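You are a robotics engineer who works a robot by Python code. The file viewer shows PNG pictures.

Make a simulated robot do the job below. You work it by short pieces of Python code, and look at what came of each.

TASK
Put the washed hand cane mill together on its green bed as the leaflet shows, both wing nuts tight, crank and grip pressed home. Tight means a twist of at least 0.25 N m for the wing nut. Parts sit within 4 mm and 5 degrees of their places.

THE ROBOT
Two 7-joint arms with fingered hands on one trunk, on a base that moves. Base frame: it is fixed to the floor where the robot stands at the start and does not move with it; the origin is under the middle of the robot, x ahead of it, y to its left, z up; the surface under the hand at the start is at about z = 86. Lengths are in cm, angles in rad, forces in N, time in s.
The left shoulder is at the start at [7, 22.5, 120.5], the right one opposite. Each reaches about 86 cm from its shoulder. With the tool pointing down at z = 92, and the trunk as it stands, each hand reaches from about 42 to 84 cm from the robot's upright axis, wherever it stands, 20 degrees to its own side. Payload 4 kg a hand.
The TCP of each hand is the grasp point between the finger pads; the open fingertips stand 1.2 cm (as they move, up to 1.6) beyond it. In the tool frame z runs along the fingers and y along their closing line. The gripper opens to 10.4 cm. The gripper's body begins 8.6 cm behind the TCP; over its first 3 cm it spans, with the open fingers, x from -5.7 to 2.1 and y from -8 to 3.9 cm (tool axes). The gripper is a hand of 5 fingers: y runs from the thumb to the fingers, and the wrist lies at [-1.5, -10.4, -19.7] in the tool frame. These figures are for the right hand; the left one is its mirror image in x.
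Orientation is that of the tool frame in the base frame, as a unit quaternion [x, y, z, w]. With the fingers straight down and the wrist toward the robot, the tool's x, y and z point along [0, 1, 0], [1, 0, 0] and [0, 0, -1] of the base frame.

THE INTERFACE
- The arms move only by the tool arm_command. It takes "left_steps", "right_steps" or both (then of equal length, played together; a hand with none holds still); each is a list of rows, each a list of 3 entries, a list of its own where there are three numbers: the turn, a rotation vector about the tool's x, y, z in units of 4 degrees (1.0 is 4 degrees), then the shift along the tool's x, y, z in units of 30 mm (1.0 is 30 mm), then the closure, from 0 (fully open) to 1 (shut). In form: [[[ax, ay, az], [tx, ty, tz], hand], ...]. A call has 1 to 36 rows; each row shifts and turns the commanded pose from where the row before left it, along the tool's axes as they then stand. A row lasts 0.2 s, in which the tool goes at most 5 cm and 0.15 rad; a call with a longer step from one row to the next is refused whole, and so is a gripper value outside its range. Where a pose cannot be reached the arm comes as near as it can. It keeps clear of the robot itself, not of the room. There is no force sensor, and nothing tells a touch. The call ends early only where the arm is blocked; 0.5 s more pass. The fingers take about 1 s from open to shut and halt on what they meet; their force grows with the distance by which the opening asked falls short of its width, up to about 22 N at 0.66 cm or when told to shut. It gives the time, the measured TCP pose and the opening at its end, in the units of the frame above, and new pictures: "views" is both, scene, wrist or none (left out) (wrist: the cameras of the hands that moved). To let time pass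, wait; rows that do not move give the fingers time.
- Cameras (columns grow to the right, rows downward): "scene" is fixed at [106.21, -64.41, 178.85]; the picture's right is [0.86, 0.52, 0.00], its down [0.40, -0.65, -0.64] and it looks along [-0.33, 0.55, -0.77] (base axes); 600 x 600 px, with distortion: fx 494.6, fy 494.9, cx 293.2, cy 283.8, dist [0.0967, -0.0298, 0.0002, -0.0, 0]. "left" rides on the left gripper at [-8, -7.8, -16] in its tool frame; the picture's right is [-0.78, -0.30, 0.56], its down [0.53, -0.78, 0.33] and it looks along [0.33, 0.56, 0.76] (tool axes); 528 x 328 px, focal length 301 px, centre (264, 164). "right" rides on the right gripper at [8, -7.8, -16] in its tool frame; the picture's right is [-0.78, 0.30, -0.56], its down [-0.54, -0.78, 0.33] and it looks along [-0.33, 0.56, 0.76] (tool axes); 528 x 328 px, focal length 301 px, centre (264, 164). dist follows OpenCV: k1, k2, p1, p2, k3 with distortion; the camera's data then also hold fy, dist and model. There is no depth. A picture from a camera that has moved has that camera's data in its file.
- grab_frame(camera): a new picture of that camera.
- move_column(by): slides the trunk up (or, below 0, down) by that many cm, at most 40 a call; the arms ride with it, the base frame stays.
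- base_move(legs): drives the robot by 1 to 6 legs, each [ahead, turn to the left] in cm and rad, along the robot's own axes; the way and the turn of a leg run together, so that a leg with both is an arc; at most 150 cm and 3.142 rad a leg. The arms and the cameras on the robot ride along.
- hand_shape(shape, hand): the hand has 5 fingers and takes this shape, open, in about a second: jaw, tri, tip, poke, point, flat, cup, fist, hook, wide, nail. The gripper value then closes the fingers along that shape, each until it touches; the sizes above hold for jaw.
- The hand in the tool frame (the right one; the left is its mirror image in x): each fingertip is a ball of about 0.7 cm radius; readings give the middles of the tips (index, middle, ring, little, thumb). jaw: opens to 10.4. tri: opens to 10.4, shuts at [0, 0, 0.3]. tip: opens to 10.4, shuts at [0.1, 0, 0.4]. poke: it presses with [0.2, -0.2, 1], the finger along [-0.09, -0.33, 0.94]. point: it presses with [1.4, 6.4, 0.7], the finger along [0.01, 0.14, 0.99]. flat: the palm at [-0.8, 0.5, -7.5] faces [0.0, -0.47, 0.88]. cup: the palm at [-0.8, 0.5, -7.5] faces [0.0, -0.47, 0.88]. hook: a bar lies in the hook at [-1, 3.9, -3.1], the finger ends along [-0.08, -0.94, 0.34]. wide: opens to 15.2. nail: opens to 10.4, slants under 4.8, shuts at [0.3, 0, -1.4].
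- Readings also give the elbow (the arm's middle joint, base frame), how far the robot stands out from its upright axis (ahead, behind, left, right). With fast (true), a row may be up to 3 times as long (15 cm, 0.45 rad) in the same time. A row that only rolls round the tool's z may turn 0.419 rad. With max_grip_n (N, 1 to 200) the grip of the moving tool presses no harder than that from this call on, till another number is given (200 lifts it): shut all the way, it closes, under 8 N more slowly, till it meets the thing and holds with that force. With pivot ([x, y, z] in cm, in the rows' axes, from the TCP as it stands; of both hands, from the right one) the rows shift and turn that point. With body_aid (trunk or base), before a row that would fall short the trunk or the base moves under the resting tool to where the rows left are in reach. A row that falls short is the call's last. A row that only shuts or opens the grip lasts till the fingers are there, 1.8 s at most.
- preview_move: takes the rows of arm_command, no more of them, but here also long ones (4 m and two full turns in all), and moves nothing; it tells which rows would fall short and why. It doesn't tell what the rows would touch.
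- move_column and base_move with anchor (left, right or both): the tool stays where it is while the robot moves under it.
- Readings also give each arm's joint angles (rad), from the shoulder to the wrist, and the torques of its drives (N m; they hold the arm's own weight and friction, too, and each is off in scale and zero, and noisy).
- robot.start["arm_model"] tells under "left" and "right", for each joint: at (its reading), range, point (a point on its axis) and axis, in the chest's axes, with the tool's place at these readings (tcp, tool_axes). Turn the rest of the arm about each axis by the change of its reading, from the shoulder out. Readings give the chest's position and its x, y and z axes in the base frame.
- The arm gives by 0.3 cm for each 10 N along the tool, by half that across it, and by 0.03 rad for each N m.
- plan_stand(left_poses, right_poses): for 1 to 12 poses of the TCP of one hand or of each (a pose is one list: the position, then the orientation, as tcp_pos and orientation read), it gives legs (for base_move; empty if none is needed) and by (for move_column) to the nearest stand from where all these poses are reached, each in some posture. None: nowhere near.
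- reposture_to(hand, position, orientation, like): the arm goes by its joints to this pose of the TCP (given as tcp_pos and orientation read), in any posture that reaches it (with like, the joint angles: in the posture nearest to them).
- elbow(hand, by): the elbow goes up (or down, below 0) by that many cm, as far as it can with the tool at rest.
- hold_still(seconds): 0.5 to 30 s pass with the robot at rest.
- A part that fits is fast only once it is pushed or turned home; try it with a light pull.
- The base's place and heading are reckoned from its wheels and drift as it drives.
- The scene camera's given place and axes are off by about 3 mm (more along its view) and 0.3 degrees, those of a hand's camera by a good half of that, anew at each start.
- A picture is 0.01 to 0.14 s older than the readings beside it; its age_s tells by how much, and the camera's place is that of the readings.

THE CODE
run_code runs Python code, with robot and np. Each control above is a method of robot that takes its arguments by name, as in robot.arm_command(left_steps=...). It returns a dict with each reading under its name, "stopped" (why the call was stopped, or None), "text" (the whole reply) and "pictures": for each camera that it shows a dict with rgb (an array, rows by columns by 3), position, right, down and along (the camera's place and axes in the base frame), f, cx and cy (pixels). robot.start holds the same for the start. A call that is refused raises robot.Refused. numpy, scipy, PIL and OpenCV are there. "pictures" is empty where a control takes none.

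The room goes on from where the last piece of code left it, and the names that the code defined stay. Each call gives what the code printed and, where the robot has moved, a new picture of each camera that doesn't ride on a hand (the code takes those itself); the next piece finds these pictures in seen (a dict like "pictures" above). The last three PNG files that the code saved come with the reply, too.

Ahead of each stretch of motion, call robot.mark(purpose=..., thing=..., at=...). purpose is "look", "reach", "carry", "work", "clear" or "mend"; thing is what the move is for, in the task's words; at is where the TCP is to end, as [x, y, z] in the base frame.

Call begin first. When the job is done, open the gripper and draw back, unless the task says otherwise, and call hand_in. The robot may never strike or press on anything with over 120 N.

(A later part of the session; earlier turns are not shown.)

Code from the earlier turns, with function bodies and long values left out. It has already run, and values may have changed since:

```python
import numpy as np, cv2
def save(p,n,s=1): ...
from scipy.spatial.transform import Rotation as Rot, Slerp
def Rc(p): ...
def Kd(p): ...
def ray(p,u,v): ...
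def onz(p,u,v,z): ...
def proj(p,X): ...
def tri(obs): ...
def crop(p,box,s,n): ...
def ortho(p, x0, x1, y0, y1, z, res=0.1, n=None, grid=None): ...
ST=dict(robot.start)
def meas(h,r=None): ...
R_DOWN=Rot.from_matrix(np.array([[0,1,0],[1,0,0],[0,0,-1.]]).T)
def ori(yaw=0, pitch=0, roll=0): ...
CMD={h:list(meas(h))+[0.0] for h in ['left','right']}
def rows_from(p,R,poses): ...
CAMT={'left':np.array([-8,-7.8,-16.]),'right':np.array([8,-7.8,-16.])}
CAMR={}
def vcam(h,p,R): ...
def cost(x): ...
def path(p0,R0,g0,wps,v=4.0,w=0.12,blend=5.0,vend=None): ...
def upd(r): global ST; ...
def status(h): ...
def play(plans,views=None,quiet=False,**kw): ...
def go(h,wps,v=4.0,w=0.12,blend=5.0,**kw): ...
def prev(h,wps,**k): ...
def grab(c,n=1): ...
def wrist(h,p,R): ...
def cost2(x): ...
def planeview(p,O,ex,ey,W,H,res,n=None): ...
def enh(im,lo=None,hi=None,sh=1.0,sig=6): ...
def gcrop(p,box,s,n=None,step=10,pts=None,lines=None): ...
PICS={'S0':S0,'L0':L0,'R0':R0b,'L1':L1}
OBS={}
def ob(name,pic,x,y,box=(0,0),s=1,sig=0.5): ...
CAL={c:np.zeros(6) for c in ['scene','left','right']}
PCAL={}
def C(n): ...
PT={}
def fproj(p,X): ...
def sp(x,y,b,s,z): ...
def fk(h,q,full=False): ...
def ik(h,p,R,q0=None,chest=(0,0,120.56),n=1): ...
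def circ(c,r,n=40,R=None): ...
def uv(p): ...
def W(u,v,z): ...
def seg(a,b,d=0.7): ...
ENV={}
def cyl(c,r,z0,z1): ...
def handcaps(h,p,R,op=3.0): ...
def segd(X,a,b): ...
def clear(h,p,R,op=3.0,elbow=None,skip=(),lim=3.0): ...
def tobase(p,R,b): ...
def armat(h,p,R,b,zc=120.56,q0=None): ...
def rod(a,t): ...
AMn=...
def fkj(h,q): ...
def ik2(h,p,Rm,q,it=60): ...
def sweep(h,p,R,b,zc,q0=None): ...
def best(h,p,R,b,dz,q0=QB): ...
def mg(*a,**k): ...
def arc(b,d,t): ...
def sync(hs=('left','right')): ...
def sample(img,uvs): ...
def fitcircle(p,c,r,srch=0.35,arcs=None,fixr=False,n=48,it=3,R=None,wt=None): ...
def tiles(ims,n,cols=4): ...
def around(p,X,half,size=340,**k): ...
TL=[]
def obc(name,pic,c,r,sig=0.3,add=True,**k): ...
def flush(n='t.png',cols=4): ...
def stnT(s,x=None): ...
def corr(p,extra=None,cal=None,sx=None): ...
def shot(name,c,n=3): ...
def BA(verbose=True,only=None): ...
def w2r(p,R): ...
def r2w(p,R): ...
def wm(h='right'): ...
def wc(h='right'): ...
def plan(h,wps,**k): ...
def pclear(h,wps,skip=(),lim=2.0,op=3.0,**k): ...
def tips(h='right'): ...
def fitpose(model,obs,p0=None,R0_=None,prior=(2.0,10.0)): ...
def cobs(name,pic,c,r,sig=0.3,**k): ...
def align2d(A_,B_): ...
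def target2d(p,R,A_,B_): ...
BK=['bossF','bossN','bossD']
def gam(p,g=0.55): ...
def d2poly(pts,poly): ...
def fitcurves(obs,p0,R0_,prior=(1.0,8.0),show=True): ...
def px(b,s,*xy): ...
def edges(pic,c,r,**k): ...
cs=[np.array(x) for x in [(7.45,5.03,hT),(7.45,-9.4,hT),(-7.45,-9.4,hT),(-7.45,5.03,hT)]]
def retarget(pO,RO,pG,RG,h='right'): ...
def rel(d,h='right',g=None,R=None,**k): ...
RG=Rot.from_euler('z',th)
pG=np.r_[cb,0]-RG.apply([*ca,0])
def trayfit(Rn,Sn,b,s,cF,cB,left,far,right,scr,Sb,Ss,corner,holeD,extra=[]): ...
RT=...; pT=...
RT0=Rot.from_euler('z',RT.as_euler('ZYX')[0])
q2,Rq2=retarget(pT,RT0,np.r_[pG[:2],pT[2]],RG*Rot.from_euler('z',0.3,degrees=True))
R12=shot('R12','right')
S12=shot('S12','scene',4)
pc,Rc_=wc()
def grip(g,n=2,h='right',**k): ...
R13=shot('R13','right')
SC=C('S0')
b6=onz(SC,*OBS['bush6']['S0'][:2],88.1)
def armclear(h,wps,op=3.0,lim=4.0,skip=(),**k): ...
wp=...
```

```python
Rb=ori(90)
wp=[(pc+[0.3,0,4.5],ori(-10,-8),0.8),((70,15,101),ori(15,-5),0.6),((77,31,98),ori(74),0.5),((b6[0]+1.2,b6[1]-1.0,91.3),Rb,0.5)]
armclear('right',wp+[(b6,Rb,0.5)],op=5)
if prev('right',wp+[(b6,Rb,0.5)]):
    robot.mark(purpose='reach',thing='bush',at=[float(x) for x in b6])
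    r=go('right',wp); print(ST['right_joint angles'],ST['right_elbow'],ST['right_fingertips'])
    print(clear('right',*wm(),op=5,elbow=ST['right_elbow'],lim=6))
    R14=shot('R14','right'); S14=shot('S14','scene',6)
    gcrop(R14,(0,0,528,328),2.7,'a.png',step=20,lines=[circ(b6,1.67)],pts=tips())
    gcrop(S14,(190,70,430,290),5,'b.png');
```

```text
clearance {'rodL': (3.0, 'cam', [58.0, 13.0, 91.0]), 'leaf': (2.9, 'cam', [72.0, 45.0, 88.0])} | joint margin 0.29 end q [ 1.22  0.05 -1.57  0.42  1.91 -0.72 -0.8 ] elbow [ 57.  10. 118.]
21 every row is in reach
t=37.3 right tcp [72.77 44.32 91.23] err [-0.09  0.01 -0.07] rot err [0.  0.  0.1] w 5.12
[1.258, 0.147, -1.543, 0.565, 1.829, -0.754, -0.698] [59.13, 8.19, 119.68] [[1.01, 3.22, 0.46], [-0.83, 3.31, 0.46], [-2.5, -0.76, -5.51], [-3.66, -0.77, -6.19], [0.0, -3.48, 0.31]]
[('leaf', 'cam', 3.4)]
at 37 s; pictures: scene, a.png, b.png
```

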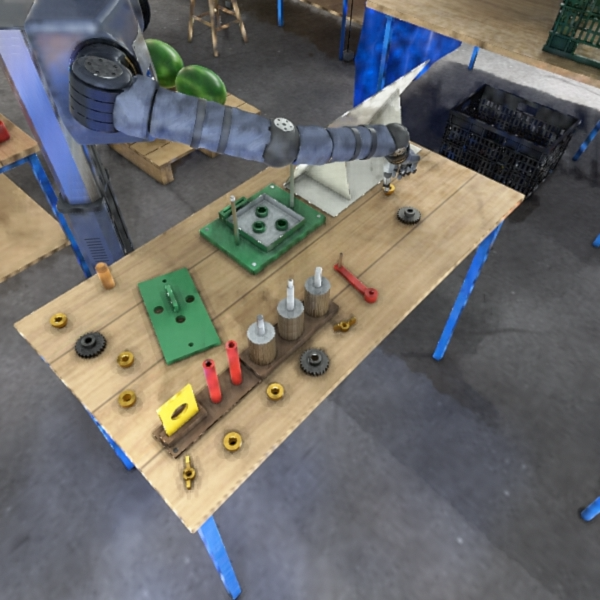

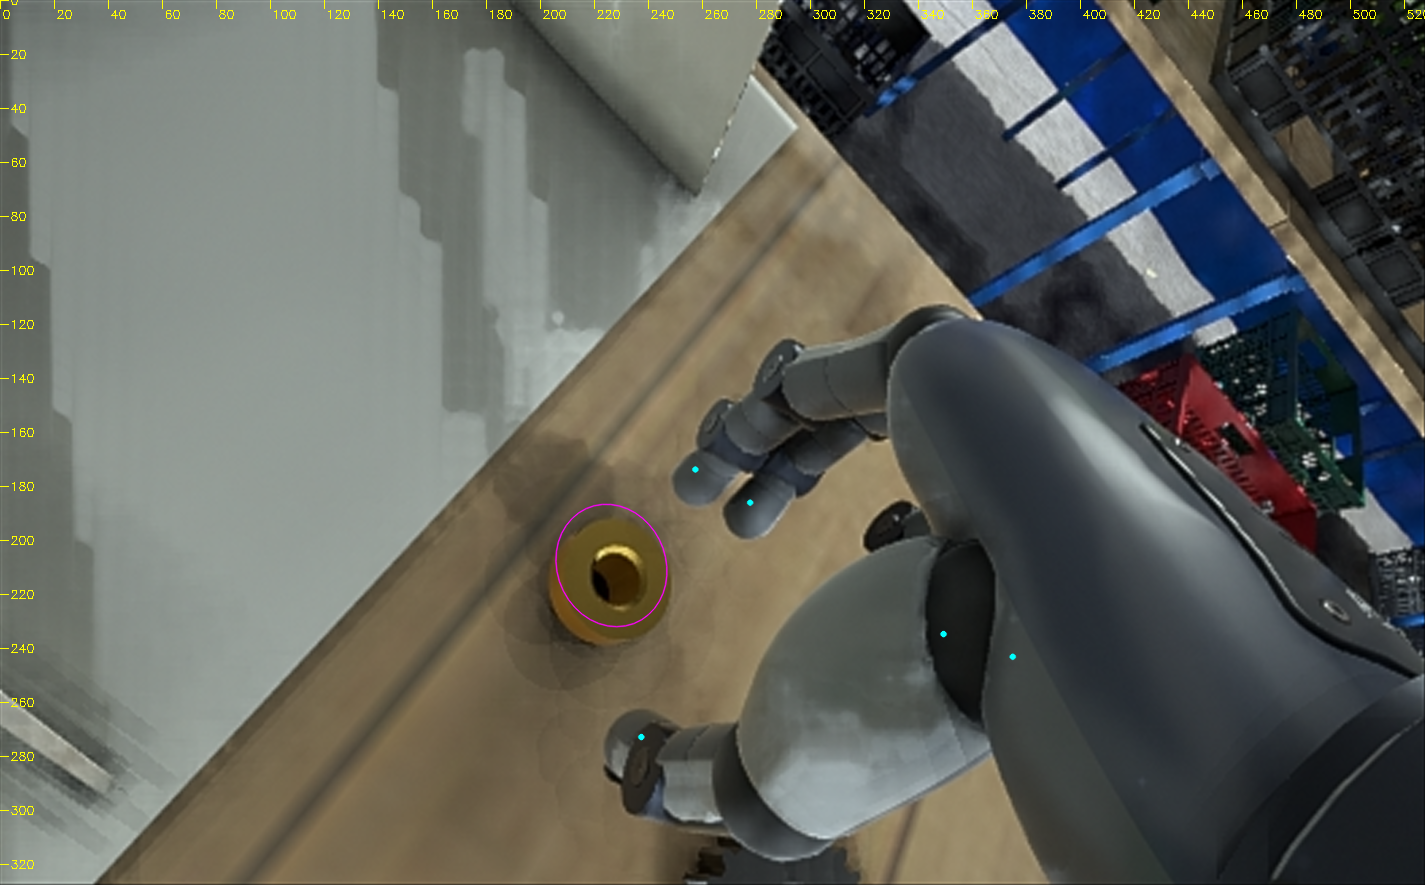

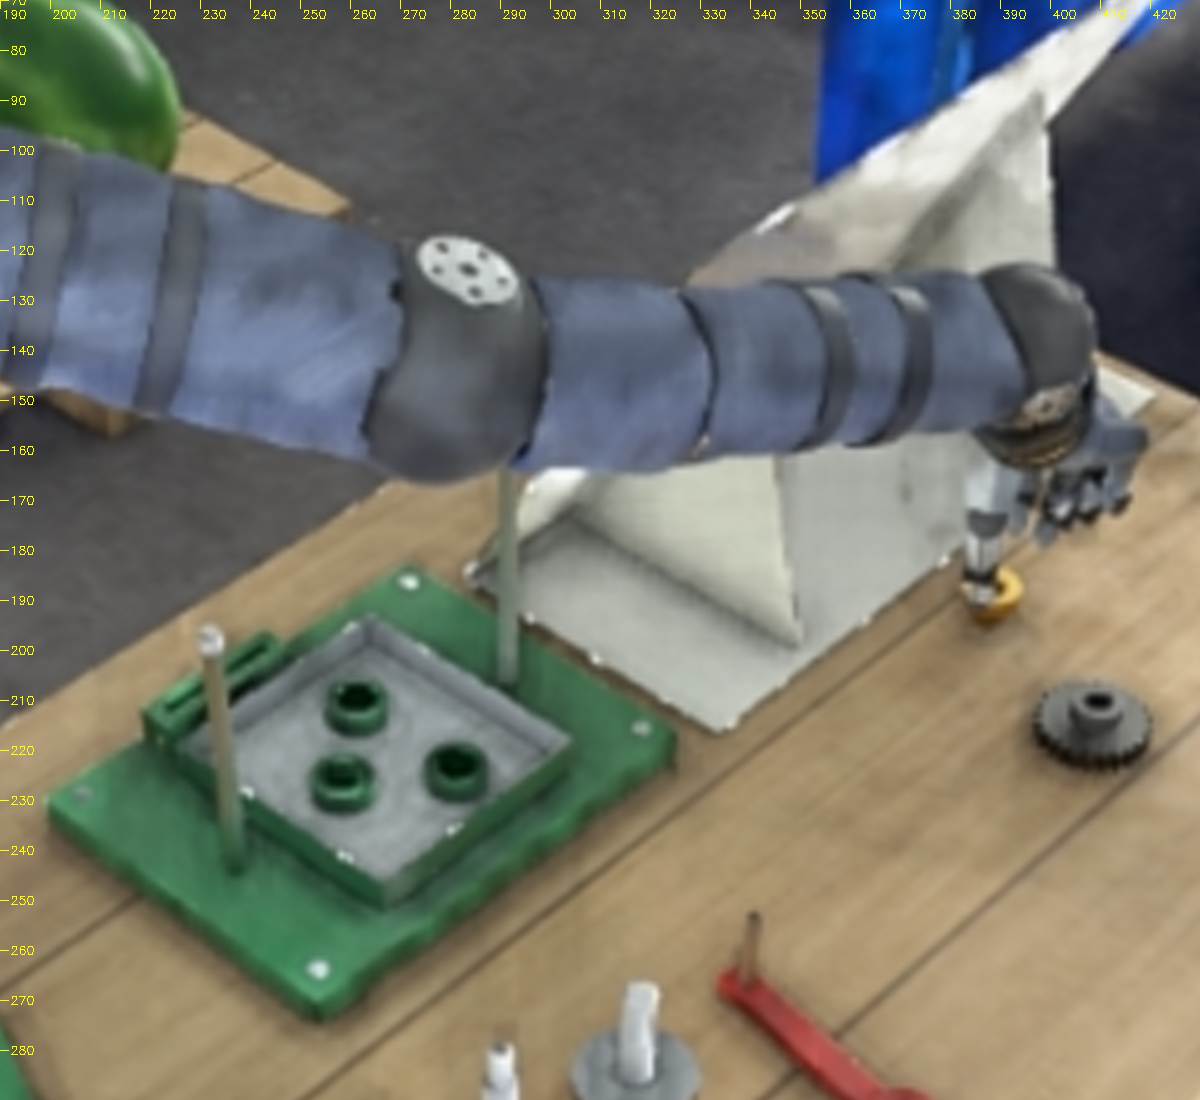

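```python
c,_=obc('bush6','R14',onz(R14,615/2.7,578/2.7,88.1),1.66,srch=0.15,wt='sqrt')
PICS['R14']['dummy']=0
c2,r2=obc('bush6i','R14',c,0.85,srch=0.15,add=False)
BA(only=['bush','boss','scr']); R14=C('R14')
TL.append(around(R14,PT['bush6'],2.6,lines=[circ(PT['bush6'],1.66),circ(PT['bush6']-[0,0,0.8],1.66),circ(PT['bush6']-[0,0,2.1],1.02)]))
flush(cols=3)
def tipview(n,fn):
    p=PICS[n]; q=corr(p); pw,Rw=p['tcp']; Q,t=stnT(p['stn']); T_=Q.apply(pw+Rw.apply(p['tips']))+t
    L=[]
    for X in T_[[0,1,4]]:
        d=X-q['position']; d/=np.linalg.norm(d); Rr=Rot.align_vectors([d],[[0,0,1]])[0]; L.append(circ(X,0.7,R=Rr))
    return gcrop(gam(q),(205,150,315,310),5,fn,lines=L)
tiles([tipview('R14',None),tipview('R3',None)],'a.png')
```

```text
bush6 R14 [71.83 44.88 88.1 ] r 1.64 rms 0.009
bush6i R14 [71.81 44.93 88.1 ] r 0.84 rms 0.011
cost 20.4 n 109 {'scene': [-0.12, 0.04, 1.03, 0.14, -0.16, 0.09], 'left': [0.05, 0.08, -0.03, 0.1, -0.13, 0.05], 'right': [-0.06, -0.22, -0.24, 0.02, -0.17, -0.24]} {'B': [-0.16, -0.16, -0.03]}
  bossF [54.3  15.97 89.34] 8
  bossD [49.69 12.17 89.35] 2
  bossN [47.07 17.54 89.35] 2
  scrFL [60.56 24.61 88.12] 8
  scrFR [55.48  1.14 88.12] 6
  bush5 [ 78.32 -25.01  88.14] 2
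  bush4 [ 77.02 -37.68  88.14] 2
  bush3 [ 54.21 -41.16  88.14] 2
  bush6 [71.74 44.95 88.15] 2
at 37 s; pictures: t.png, a.png
```

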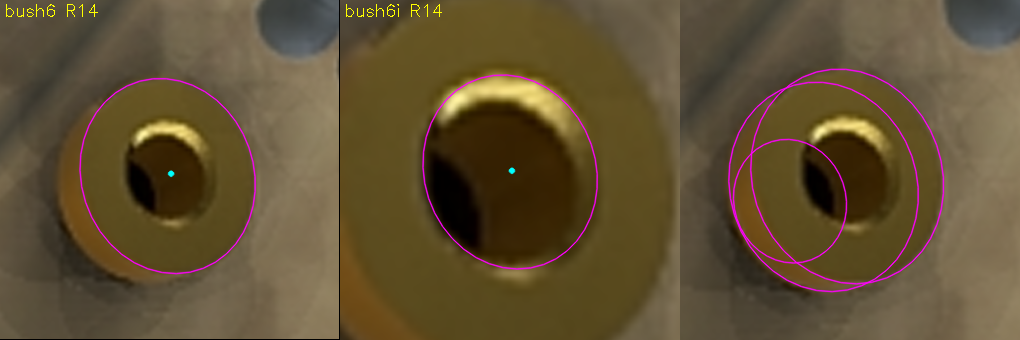

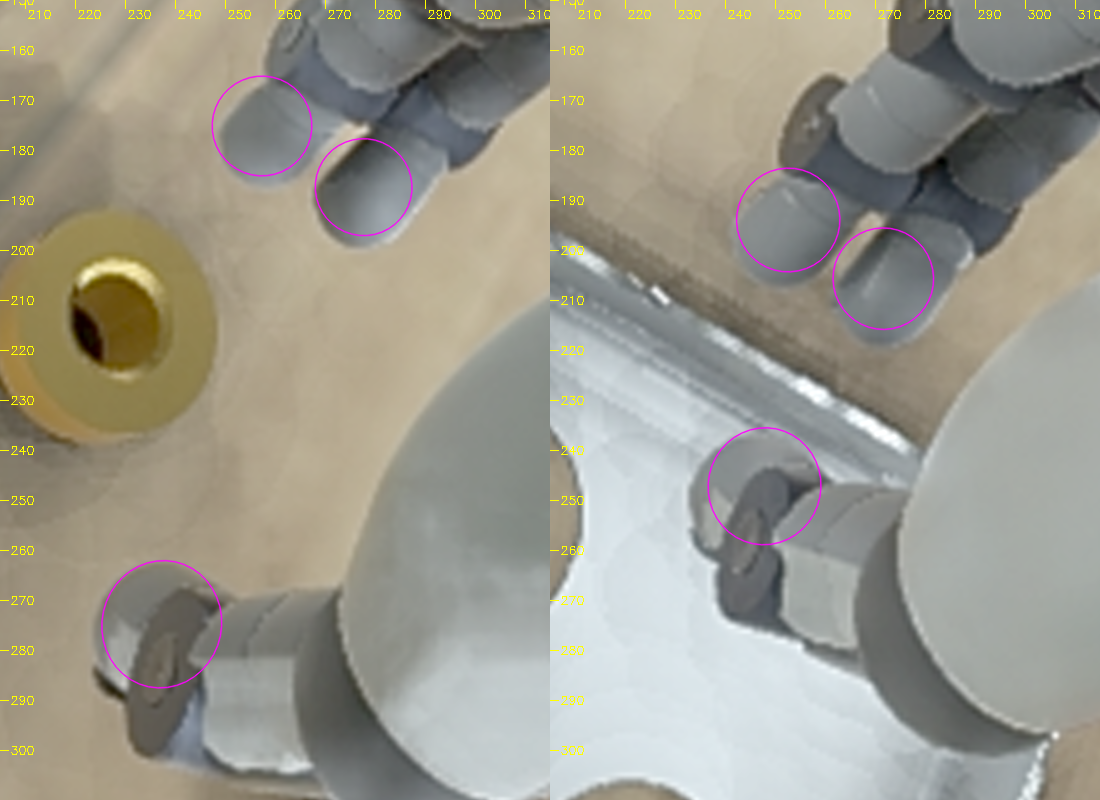

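```python
b=PT['bush6']
r=go('right',[((b[0]+0.1,b[1],89.6),Rb,0.5),((b[0],b[1],88.05),Rb,0.52)],v=1.5,blend=1)
r=grip(1.0,2,max_grip_n=10); print(ST['right_fingertips'])
R15=shot('R15','right')
robot.mark(purpose='carry',thing='bush',at=[54.3,16,90.3])
r=rel([0.8,-0.8,2.5],v=1.5); print(ST['right_fingertips'])
R16=shot('R16','right')
tiles([gcrop(gam(R15),(200,160,320,290),5.5),gcrop(gam(R16),(200,160,320,290),5.5)],'a.png')
```

```text
t=38.5 right tcp [72.03 45.09 87.93] err [ 0.15 -0.04 -0.12] rot err [-0.   0.1  0.1] w 4.98
t=40.4 right tcp [72.04 45.07 87.93] err [ 0.16 -0.06 -0.12] rot err [-0.   0.1  0.1] w 2.74
[[0.8, 1.79, 0.33], [-0.88, 1.92, 0.46], [-2.46, -0.71, -5.77], [-3.69, -0.79, -6.42], [-0.02, -2.27, 0.3]]
t=41.5 right tcp [72.73 44.4  90.5 ] err [ 0.05  0.07 -0.05] rot err [-0.   0.1  0.1] w 2.69
[[0.83, 1.69, 0.32], [-0.77, 1.77, 0.25], [-2.54, -0.51, -6.43], [-3.71, -0.62, -7.14], [-0.02, -2.27, 0.3]]
at 41 s; pictures: scene, a.png
```

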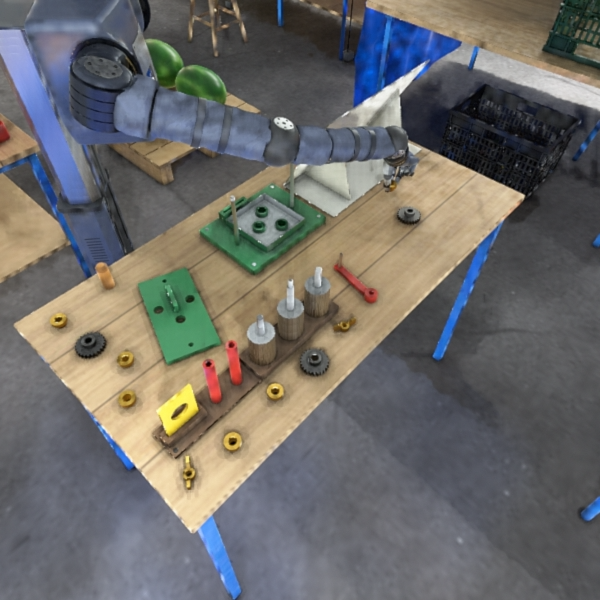

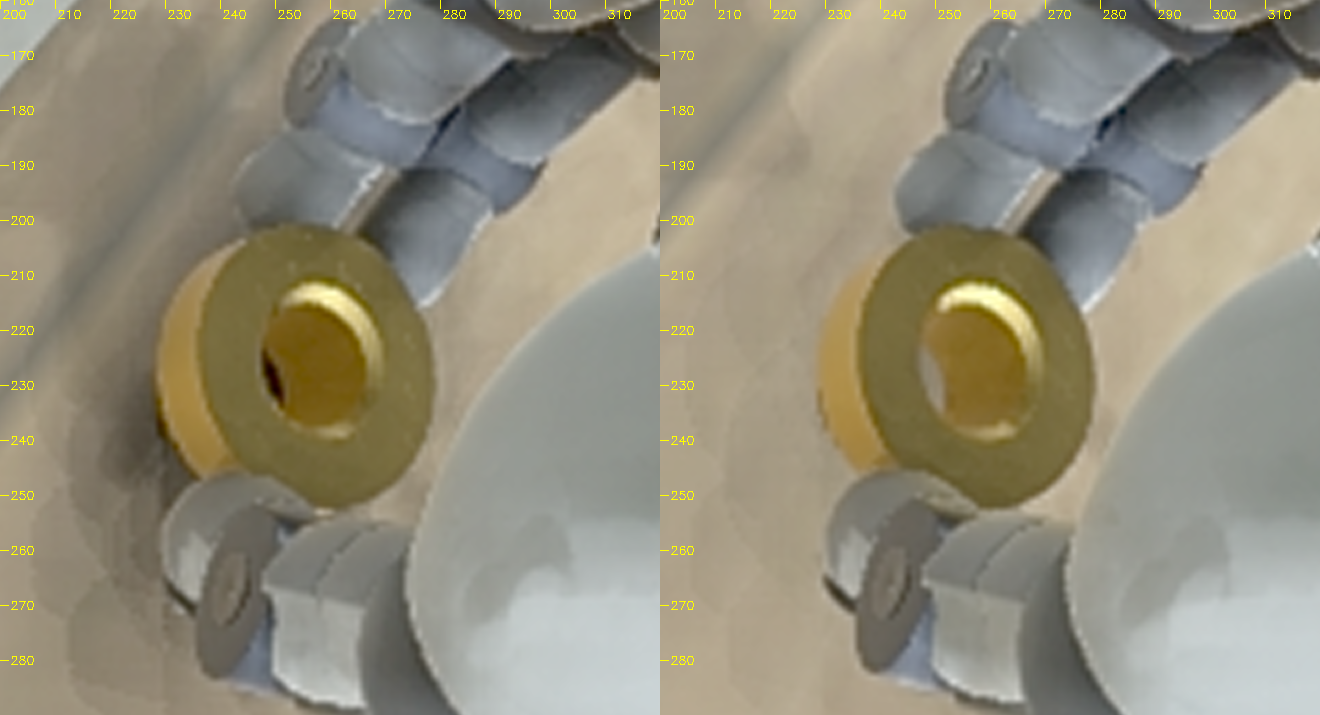

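```python
def toolcam(n):
    """the picture with its camera in the tool frame (z flipped so that 'horizontal' circles work): frame K = (tool y, tool x, -tool z)"""
    p=PICS[n]; h=p['cam']; q=dict(p); Rk=R_DOWN
    v=vcam(h,np.zeros(3),Rk); x=CAL[h]; M=Rc(v); U,_,Vt=np.linalg.svd(M); M=U@Vt
    pos=v['position']+M.T@x[:3]; M=Rot.from_rotvec(np.radians(x[3:])).as_matrix()@M
    q.update(position=pos,right=M[0],down=M[1],along=M[2]); return q
# mean camera place in the tool frame from all right pictures
ts=[];Ms=[]
for k,p in PICS.items():
    if p['cam']=='right' and 'tcp' in p:
        pw,Rw=p['tcp']; ts.append(Rw.inv().apply(p['position']-pw)); Ms.append(Rc(p)@Rw.as_matrix())
print(np.mean(ts,0),np.std(ts,0)); CAMT['right']=np.mean(ts,0); CAMR['right']=np.mean(Ms,0); print(CAMR['right'].round(4),np.std(Ms,0).max())
_C=C
def C(n): return toolcam(n[:-2]) if n.endswith('_t') else corr(PICS[n],PCAL.get(n))
def inhand_bush(n,z0=0.2):
    k=n+'_t'; p=C(k); c0=onz(p,257.5,226.5,z0)
    e1=edges(k,c0,1.65,srch=0.15,wt='sqrt',arcs=[(-120,130)]); e2=edges(k,c0,0.84,srch=0.1,arcs=[(-150,40)])
    e3=edges(k,c0-[0,0,0.78],1.65,srch=0.12,wt='sqrt',arcs=[(95,150)],fixr=True)
    pO,RO=fitcurves([(circ([0,0,0],1.65),k,e1,0.6),(circ([0,0,0],0.84),k,e2,0.8),(circ([0,0,-0.78],1.65),k,e3,1.0)],c0,Rot.identity(),prior=([1,1,0.12],[3,3,0.01]))
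    return pO,RO
print(inhand_bush('R15'),wm()); pO,RO=inhand_bush('R16'); flush(cols=3)
ENV['rodR']=seg([47.85,4.95,87.9],[47.85,4.95,103.35]); ENV['rodL']=seg([*PT['rodL'][:2],87.9],PT['rodL']+[0,0,0.05])
BBr=tuple(ST['robot x, y, heading'])
for k in BK:
    for yaw in (-50,-30,-12,10,30,60,90,110):
        p=PT[k]+[0,0,0.7]; o=best('right',p,ori(yaw),BBr,9)
        print(k,yaw,'m %.2f'%o[0],[(a,b_,d) for a,b_,d in clear('right',p,ori(yaw),op=4.5,elbow=o[2],lim=3.5)])
```

```text
[  7.94741331  -7.82621548 -15.90246121] [0.12635676 0.0771451  0.05985718]
[[-0.7757  0.2963 -0.5572]
 [-0.5351 -0.7768  0.3319]
 [-0.3345  0.5556  0.7611]] 0.0012758387532361955
R15_t [-0.38  0.    0.2 ] r 1.62
R15_t [-0.36  0.01  0.2 ] r 0.88
R15_t [-0.44  0.04 -0.58] r 1.65
pose [-0.4   0.02  0.25] euler zyx [-0.   -0.15  1.89] sd [0.05 0.04 0.09 0.89 1.09 0.01] rms [0.5, 0.8, 1.0]
(array([-0.40376531,  0.02169752,  0.25152965]), Rotation.from_matrix(array([[ 9.99996663e-01, -4.21857223e-05, -2.58314135e-03],
                            [-4.30881194e-05,  9.99455261e-01, -3.30027304e-02],
                            [ 2.58312646e-03,  3.30027316e-02,  9.99451923e-01]]))) (array([72.59020296, 44.21306551, 90.5       ]), Rotation.from_matrix(array([[-9.99996870e-01, -1.50349498e-03, -1.99999675e-03],
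                            [-1.50349597e-03,  9.99998870e-01, -1.00699420e-06],
                            [ 1.99999600e-03,  1.99999600e-06, -9.99998000e-01]])))
R16_t [-0.38  0.    0.2 ] r 1.62
R16_t [-0.37  0.    0.2 ] r 0.88
R16_t [-0.41  0.05 -0.58] r 1.65
pose [-0.41  0.02  0.26] euler zyx [-0.   -0.25  2.01] sd [0.05 0.04 0.09 0.88 1.08 0.01] rms [0.5, 0.9, 1.0]
bossF -50 m 0.04 [('leaf', 'cam', -0.6), ('rodL', 'stalk', 1.4)]
bossF -30 m 0.15 [('leaf', 'cam', 2.3), ('rodL', 'stalk', 2.6)]
bossF -12 m 0.29 []
bossF 10 m 0.29 []
bossF 30 m 0.24 [('rodR', 'fore', 2.2)]
bossF 60 m 0.25 [('rodR', 'fore', -0.1)]
bossF 90 m 0.37 [('rodL', 'fing', 3.5), ('rodR', 'fore', 0.6)]
bossF 110 m 0.48 [('rodR', 'cam', 1.8)]
bossN -50 m -0.03 []
bossN -30 m 0.11 []
bossN -12 m 0.23 []
bossN 10 m 0.26 []
bossN 30 m 0.19 []
bossN 60 m 0.16 [('rodL', 'fing', 3.5), ('rodR', 'flange', 3.0)]
bossN 90 m 0.23 [('rodR', 'fore', 0.6)]
bossN 110 m 0.33 [('rodL', 'curl', 2.8), ('rodR', 'fore', -0.9)]
bossD -50 m 0.04 [('rodL', 'cam', 2.0), ('rodR', 'palm', 1.8)]
bossD -30 m 0.17 [('rodR', 'palm', 1.5)]
bossD -12 m 0.24 [('rodR', 'palm', 1.7)]
bossD 10 m 0.14 [('rodR', 'palm', 1.3)]
bossD 30 m 0.09 [('rodR', 'palm', 0.1)]
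bossD 60 m 0.10 [('rodR', 'flange', -2.3)]
bossD 90 m 0.20 [('rodR', 'flange', -0.1)]
bossD 110 m 0.30 [('rodR', 'stalk', 1.5)]
at 41 s; pictures: t.png
```

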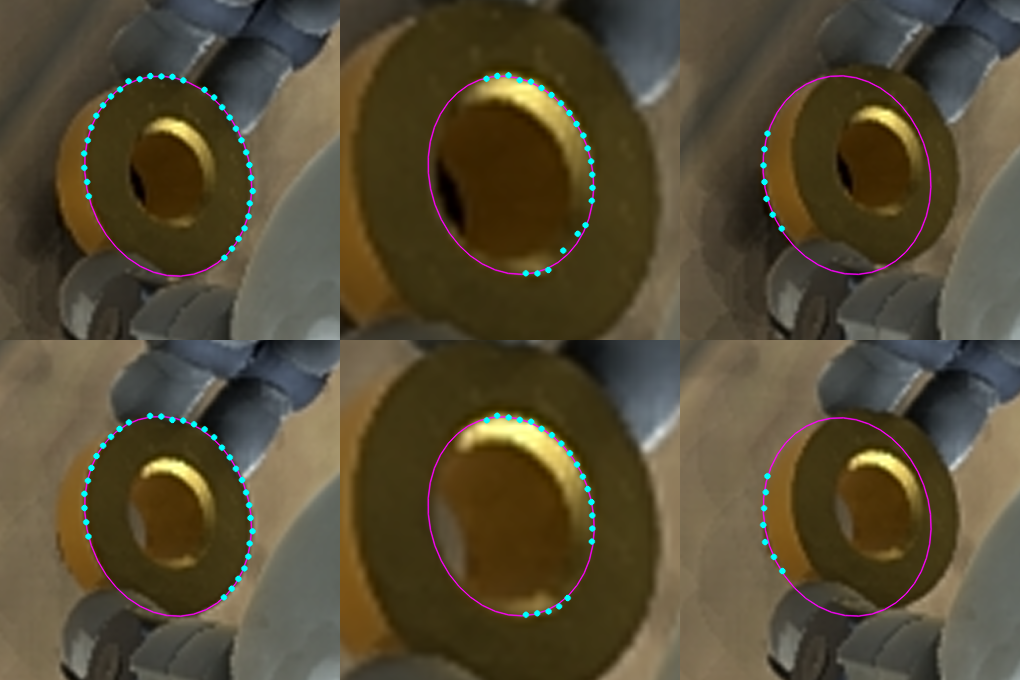

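```python
def K2W(v,Rw): return Rw.apply(R_DOWN.inv().apply(v))
offB=np.array([-0.38,0,0.2]); HB=2.15
Rp=ori(0); tgt=PT['bossF']+[0,0,HB+0.6]-K2W(offB,Rp); print(tgt)
wp=[((77,32,96),ori(76),1.0),((68,15,98),ori(18),1.0),(tgt+[0.5,-0.2,3],Rp,1.0,3.0),(tgt,Rp,1.0,1.5)]
armclear('right',wp,op=3)
if prev('right',wp+[(tgt-[0,0,2],Rp,1.0)]):
    robot.mark(purpose='carry',thing='bush',at=[float(x) for x in tgt-[0,0,1.9]])
    r=go('right',wp); print(ST['right_joint angles'],ST['right_elbow'],ST['right_fingertips'])
    R17=shot('R17','right'); S17=shot('S17','scene',4)
    gcrop(gam(R17,0.7),(0,60,400,328),3.4,'a.png',step=20,lines=[circ(PT[k],1.7) for k in BK],pts=np.array([PT['scrFL'],PT['scrFR']]))
```

```text
[54.68025748 15.97173288 91.89201987]
clearance {'leaf': (3.5, 'cam', [74.0, 26.0, 97.0])} | joint margin 0.19 end q [ 1.25  0.65 -1.92  2.23  0.57 -1.79  2.37] elbow [ 64.  -8. 120.]
22 every row is in reach
t=46.2 right tcp [54.84 16.2  91.65] err [ 0.01  0.05 -0.24] rot err [-0.2 -0.1  0.3] w 2.69
[1.206, 0.66, -1.878, 2.227, 0.543, -1.81, 2.33] [64.16, -8.02, 119.22] [[0.83, 1.69, 0.32], [-0.77, 1.77, 0.25], [-2.46, -0.38, -6.6], [-3.68, -0.53, -7.14], [-0.02, -2.27, 0.3]]
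at 46 s; pictures: scene, a.png
```

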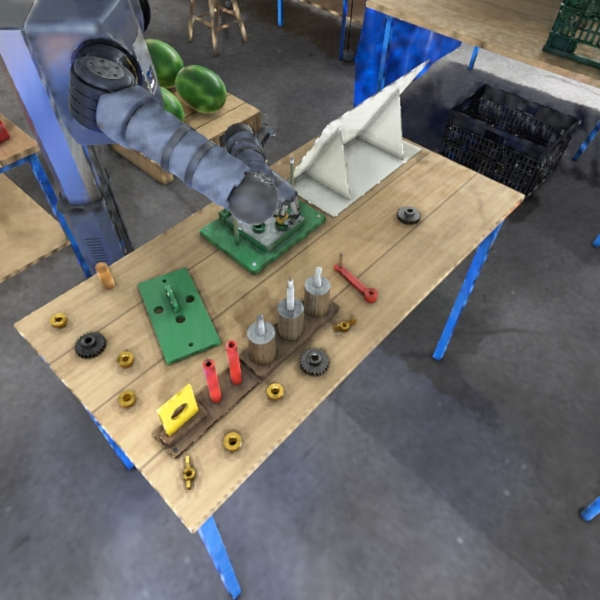

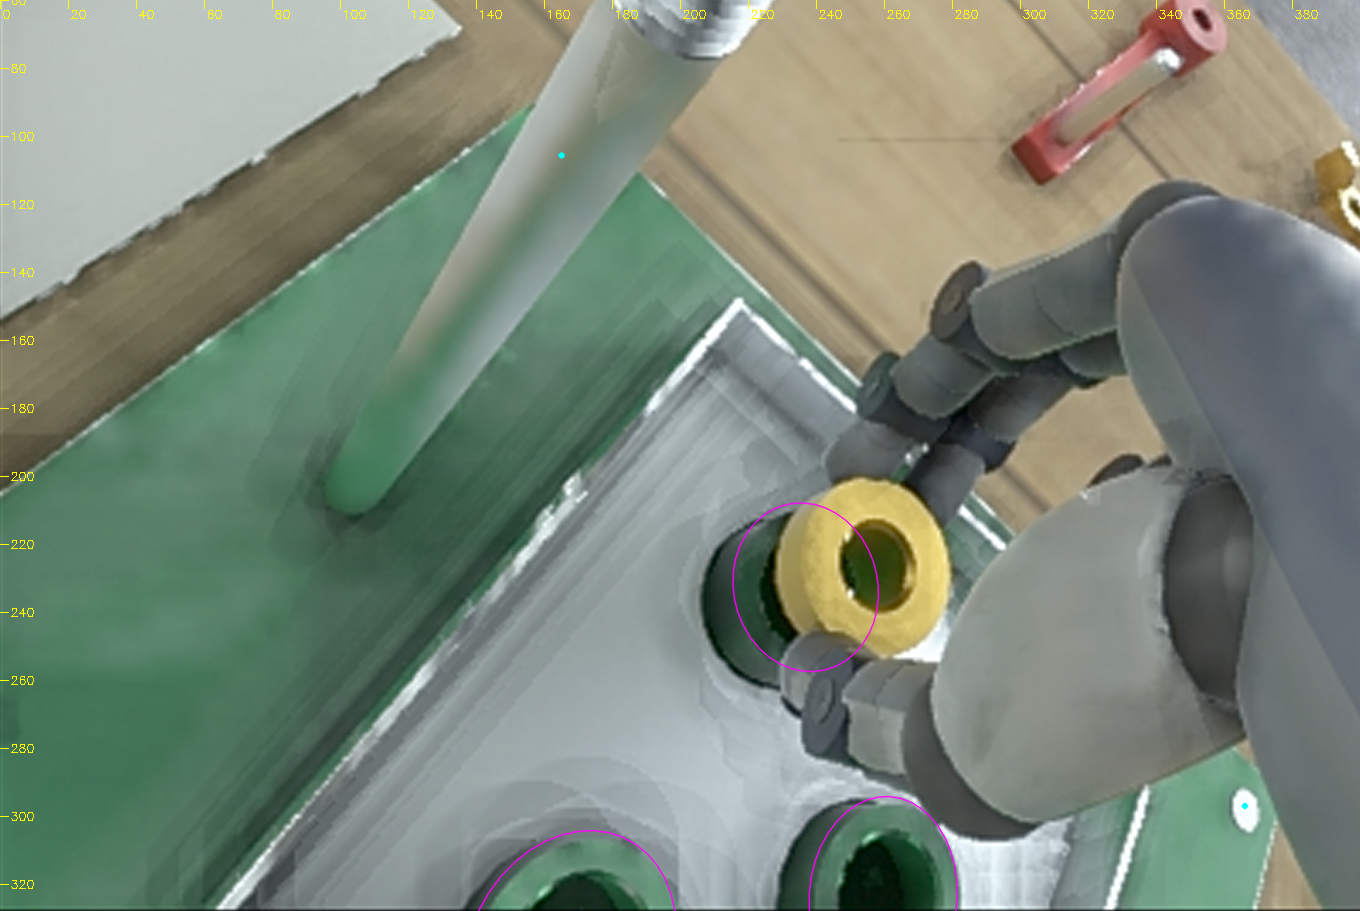

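```python
def visarcs(pic,c,r,margin=4,excl=[]):
    p=C(pic); a=np.arange(0,360,5); uvs=fproj(p,np.array(c)+r*np.c_[np.cos(np.radians(a)),np.sin(np.radians(a)),0*a])
    H_,W_=p['rgb'].shape[:2]; ok=(uvs[:,0]>margin)&(uvs[:,0]<W_-margin)&(uvs[:,1]>margin)&(uvs[:,1]<H_-margin)
    for poly in excl: ok&=np.array([cv2.pointPolygonTest(np.array(poly,np.float32),(float(u),float(v)),True)<-2 for u,v in uvs])
    if ok.all(): return None
    s=int(np.argmin(ok)); out=[];cur=None
    for i in range(s,s+73):
        if ok[i%72] and cur is None: cur=i
        if not ok[i%72] and cur is not None:
            if i-1-cur>=3: out.append((cur*5,(i-1)*5))
            cur=None
    return out
PICS['R17']['rgb']=gam(PICS['R17'],0.6)['rgb']
obc('bossD','R17',PT['bossD'],1.11,srch=0.15,fixr=True,arcs=visarcs('R17',PT['bossD'],1.2),sig=0.6)
obc('bossN','R17',PT['bossN'],1.7,srch=0.15,fixr=True,arcs=visarcs('R17',PT['bossN'],1.8),sig=0.7)
obc('scrFR','R17',PT['scrFR'],0.5,srch=0.25,sig=0.5)
obc('crank_hub','R17',PT['crank_hub'],1.5,srch=0.3,arcs=visarcs('R17',PT['crank_hub'],1.6),sig=0.5)
BA(only=['boss','rod'])
R17=C('R17'); print(PCAL['R17'].round(2))
def toolpose(n):
    """tool pose implied by the adjusted camera of picture n (frame K)"""
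    a=C(n); b=C(n+'_t'); Rm=Rc(a).T@Rc(b); return a['position']-Rm@b['position'],Rot.from_matrix(Rm)
def inhand_bush(n,z0=0.2,uv0=(257.5,226.5)):
    k=n+'_t'; p=C(k); c0=onz(p,*uv0,z0)
    e1=edges(k,c0,1.63,srch=0.15,wt='sqrt',arcs=[(-150,40)]); e2=edges(k,c0,0.86,srch=0.1,arcs=[(-150,40)])
    e3=edges(k,c0-[0,0,0.82],1.63,srch=0.12,wt='sqrt',arcs=[(95,150)],fixr=True)
    return fitcurves([(circ([0,0,0],1.63),k,e1,0.6),(circ([0,0,0],0.87),k,e2,1.5),(circ([0,0,-0.82],1.63),k,e3,0.8)],c0,Rot.identity(),prior=([1,1,0.05],[2,2,0.01]))
pO,RO=inhand_bush('R17'); pk,Rk=toolpose('R17'); top=pk+Rk.apply(pO); print('tool',pk.round(2),wm()[0].round(2),wc()[0].round(2),'bush top - boss',(top-PT['bossF']).round(2))
TL.append(around(R17,PT['bossF'],3.0,lines=[circ(PT['bossF'],1.7),circ(PT['bossF'],1.11),circ(PT['bossF']-[0,0,1.15],1.7)]))
flush()
```

```text
bossD R17 [49.6  12.08 89.35] r 1.11 rms 0.015
bossN R17 [47.11 17.68 89.35] r 1.70 rms 0.035
scrFR R17 [55.4   1.08 88.12] r 0.52 rms 0.007
crank_hub R17 [83.91  7.95 87.95] r 1.51 rms 0.016
cost 27.1 n 117 {'scene': [-0.1, 0.07, 1.05, 0.11, -0.14, 0.12], 'left': [0.04, 0.1, -0.04, 0.12, -0.14, 0.04], 'right': [-0.06, -0.19, -0.23, -0.01, -0.14, -0.21]} {'B': [-0.17, -0.19, 0.05]}
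  bossF [54.26 15.98 89.33] 8
  bossD [49.63 12.17 89.35] 3
  bossN [47.05 17.61 89.33] 3
  rodL [ 52.28  24.38 103.2 ] 2
  rodLb [52.28 24.39 87.97] 2
[-0.   -0.01  0.02 -0.04  0.03  0.03]
R17_t [-0.39 -0.02  0.2 ] r 1.64
R17_t [-0.42  0.    0.2 ] r 0.86
R17_t [-0.49  0.09 -0.62] r 1.63
pose [-0.49  0.09  0.26] euler zyx [ 0.1  -3.68 -3.18] sd [0.03 0.03 0.06 1.73 1.82 0.01] rms [0.5, 0.2, 0.8]
tool [54.66 15.96 91.7 ] [54.66 16.04 91.65] [54.66 15.99 91.89] bush top - boss [-0.08  0.07  2.62]
at 46 s; pictures: t.png
```

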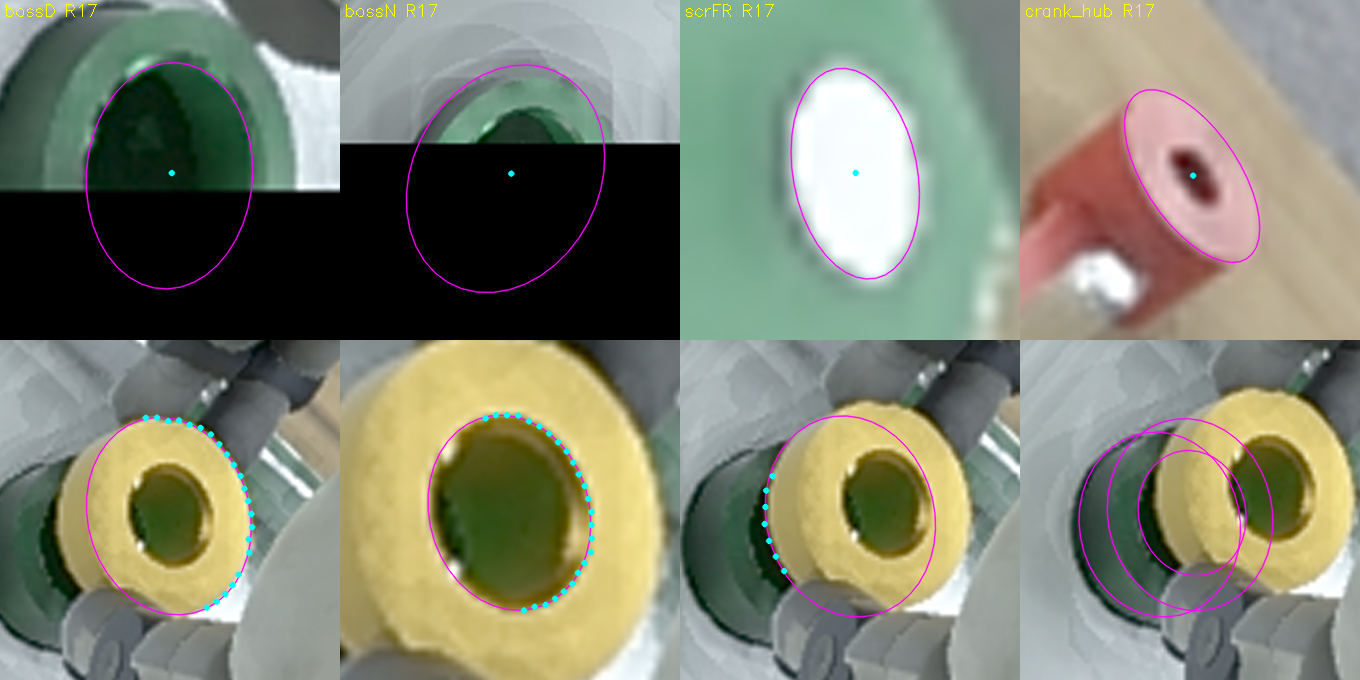

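```python
del OBS['bossN']['R17']
r=rel([0,0.0,-1.72],v=0.6); print(ST['right_fingertips'])
R18=shot('R18','right')
gcrop(gam(R18,0.7),(130,130,390,328),5,'a.png',step=20,lines=[circ(PT[k],1.7) for k in BK])
pO,RO=inhand_bush('R18');TL.clear()
```

```text
t=47.1 right tcp [54.89 16.19 90.27] err [0.06 0.04 0.1 ] rot err [-0.2 -0.1  0.3] w 2.51
[[0.93, 1.67, 0.36], [-0.88, 1.82, 0.4], [-2.46, -0.38, -6.6], [-3.68, -0.53, -7.14], [-0.06, -2.35, 0.33]]
R18_t [-0.38 -0.04  0.2 ] r 1.64
R18_t [-0.4  -0.03  0.2 ] r 0.86
R18_t [-0.46 -0.02 -0.62] r 1.63
pose [-0.43  0.    0.24] euler zyx [ 0.02 -1.59 -1.37] sd [0.03 0.03 0.05 1.33 1.38 0.01] rms [0.6, 0.1, 0.4]
at 47 s; pictures: scene, a.png
```

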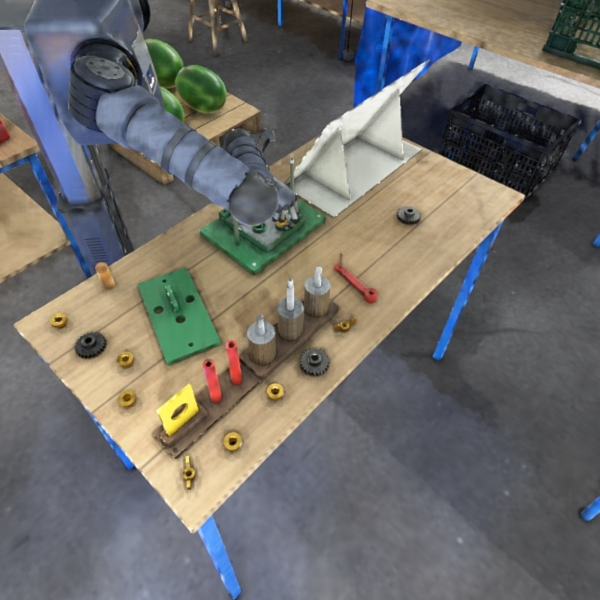

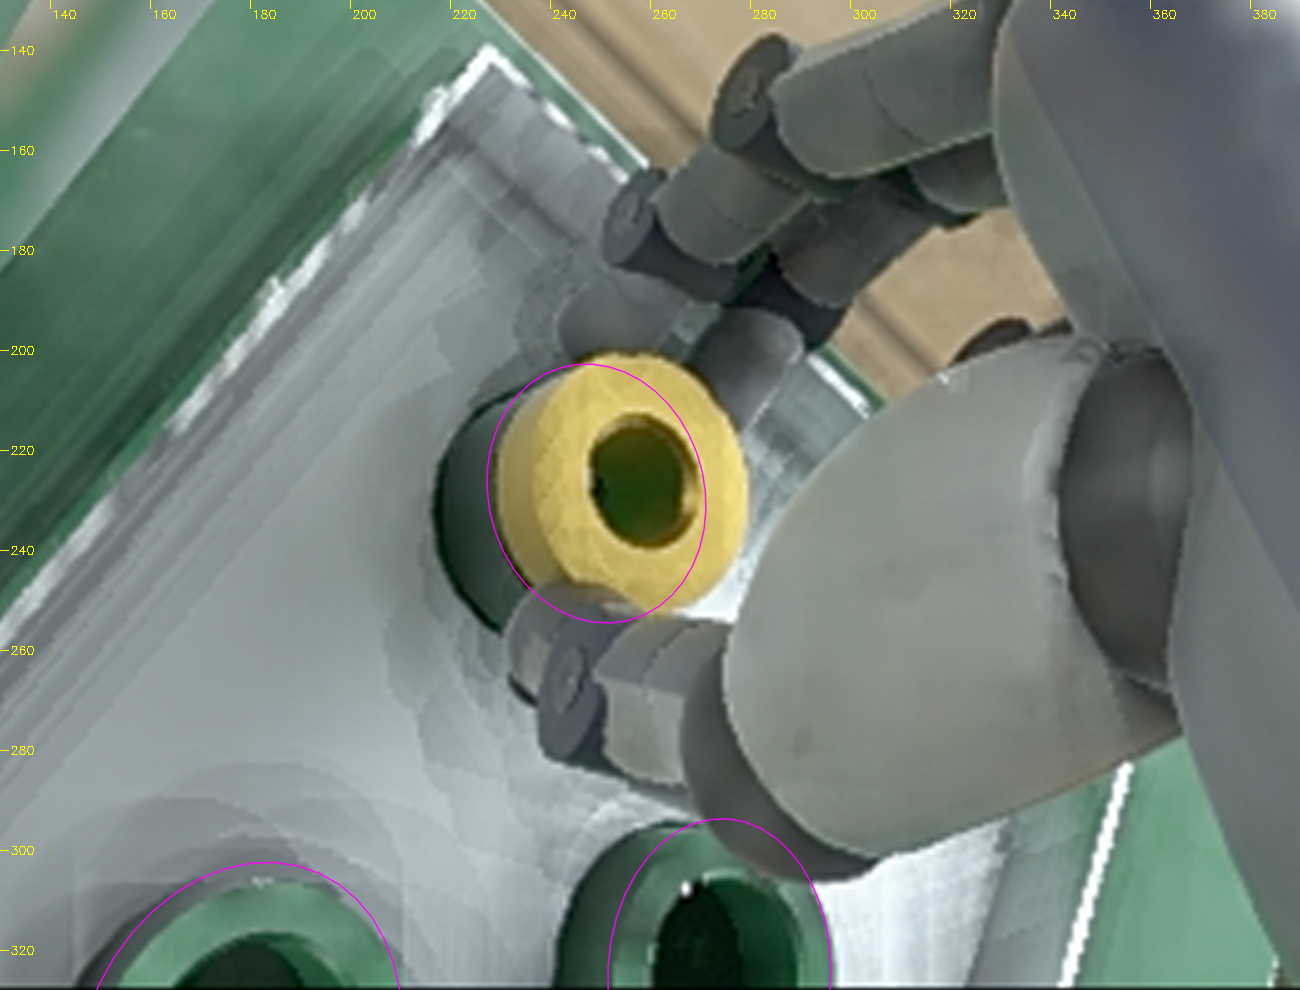

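```python
r=rel([0,0,-0.25],v=0.4)
robot.mark(purpose='clear',thing='bush',at=[54.4,16,94])
pc,Rc_=wc(); c=w2r(pc+[-0.28,0,0.1],Rc_)
r=play({'right':[(c[0],c[1],0.65)]*3}); print(ST['right_fingertips'])
R19=shot('R19','right')
gcrop(gam(R19,0.7),(130,130,390,328),4,'a.png',step=20,lines=[circ(PT['bossF']+[0,0,0.8],1.63)])
SC=C('S0')
for k in ['bush1','bush2']: PT[k]=onz(SC,*OBS[k]['S0'][:2],PT['bush3'][2]); print(k,PT[k])
ENV['yel']=np.concatenate([seg([*PT['yelL'][:2],z],[*PT['yelR'][:2],z]) for z in np.arange(88,99,1)])
for k in ['bush2','bush3','bush4']:
    for yaw in (-90,-70,-50,-30,-10,10):
        p=PT[k]; o=best('right',p,ori(yaw),BBr,9)
        print(k,yaw,'m %.2f'%o[0],o[1].round(1),[(a,b_,d) for a,b_,d in clear('right',p,ori(yaw),op=5,elbow=o[2],lim=3.5)])
```

```text
t=47.4 right tcp [54.91 16.29 90.22] err [0.08 0.14 0.3 ] rot err [-0.2 -0.3  0.4] w 2.50
t=48.5 right tcp [54.61 16.12 90.16] err [ 0.06 -0.03  0.14] rot err [-0.2 -0.3  0.4] w 3.48
[[0.94, 2.23, 0.39], [-1.07, 2.15, 0.21], [-2.46, -0.38, -6.6], [-3.68, -0.53, -7.14], [-0.1, -2.66, 0.27]]
bush1 [ 28.16412088 -34.70193116  88.13294411]
bush2 [ 47.61546911 -34.75204945  88.13294411]
bush2 -90 m 0.09 [ 1.3  2.1 -2.4  2.3  0.5 -1.3  2.9] []
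bush2 -70 m 0.10 [ 1.1  2.1 -2.5  2.3  0.2 -1.2  2.9] []
bush2 -50 m 0.08 [ 0.9  2.  -2.5  2.3 -0.2 -1.1  2.9] []
bush2 -30 m 0.06 [ 0.7  2.  -2.5  2.3 -0.6 -1.   2.9] []
bush2 -10 m 0.05 [ 0.7  2.  -2.5  2.2 -0.9 -0.9  2.9] []
bush2 10 m 0.04 [ 0.7  2.  -2.5  2.1 -1.3 -0.8  3. ] []
bush3 -90 m 0.30 [ 1.2  2.1 -2.2  2.   0.7 -1.1  2.7] []
bush3 -70 m 0.30 [ 1.   2.1 -2.3  2.1  0.4 -1.   2.7] []
bush3 -50 m 0.27 [ 0.9  2.1 -2.3  2.1 -0.  -0.8  2.7] []
bush3 -30 m 0.20 [ 0.9  2.1 -2.4  2.  -0.5 -0.6  2.8] []
bush3 -10 m 0.15 [ 1.3  2.4 -2.4  1.9 -0.5 -0.2  2.2] []
bush3 10 m 0.16 [ 1.3  2.4 -2.4  1.8  0.6  0.2  0.8] []
bush4 -90 m 0.68 [ 1.1  1.6 -1.8  1.4  1.1 -1.2  2.3] [('sp1', 'flange', 3.1), ('sp2', 'palm', 2.0)]
bush4 -70 m 0.81 [ 0.9  1.7 -1.7  1.5  0.9 -1.   2.2] [('sp1', 'flange', 2.3), ('sp2', 'flange', 0.7), ('yel', 'palm', 2.8)]
bush4 -50 m 0.83 [ 0.7  1.7 -1.6  1.6  0.7 -0.7  2.1] [('sp1', 'flange', 3.1), ('sp2', 'flange', -0.1), ('yel', 'palm', 2.1)]
bush4 -30 m 0.78 [ 0.5  1.8 -1.6  1.6  0.5 -0.4  2.1] [('sp2', 'flange', 0.4), ('yel', 'flange', 1.5)]
bush4 -10 m 0.76 [ 0.7  1.8 -1.8  1.5  0.1 -0.2  2.2] [('sp1', 'cam', 3.2), ('sp2', 'flange', 2.1), ('yel', 'flange', 1.6)]
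bush4 10 m 0.79 [ 0.3  1.8 -1.5  1.4  1.2  0.3  0.9] [('sp2', 'cam', 3.3), ('yel', 'flange', 2.2)]
at 48 s; pictures: scene, a.png
```

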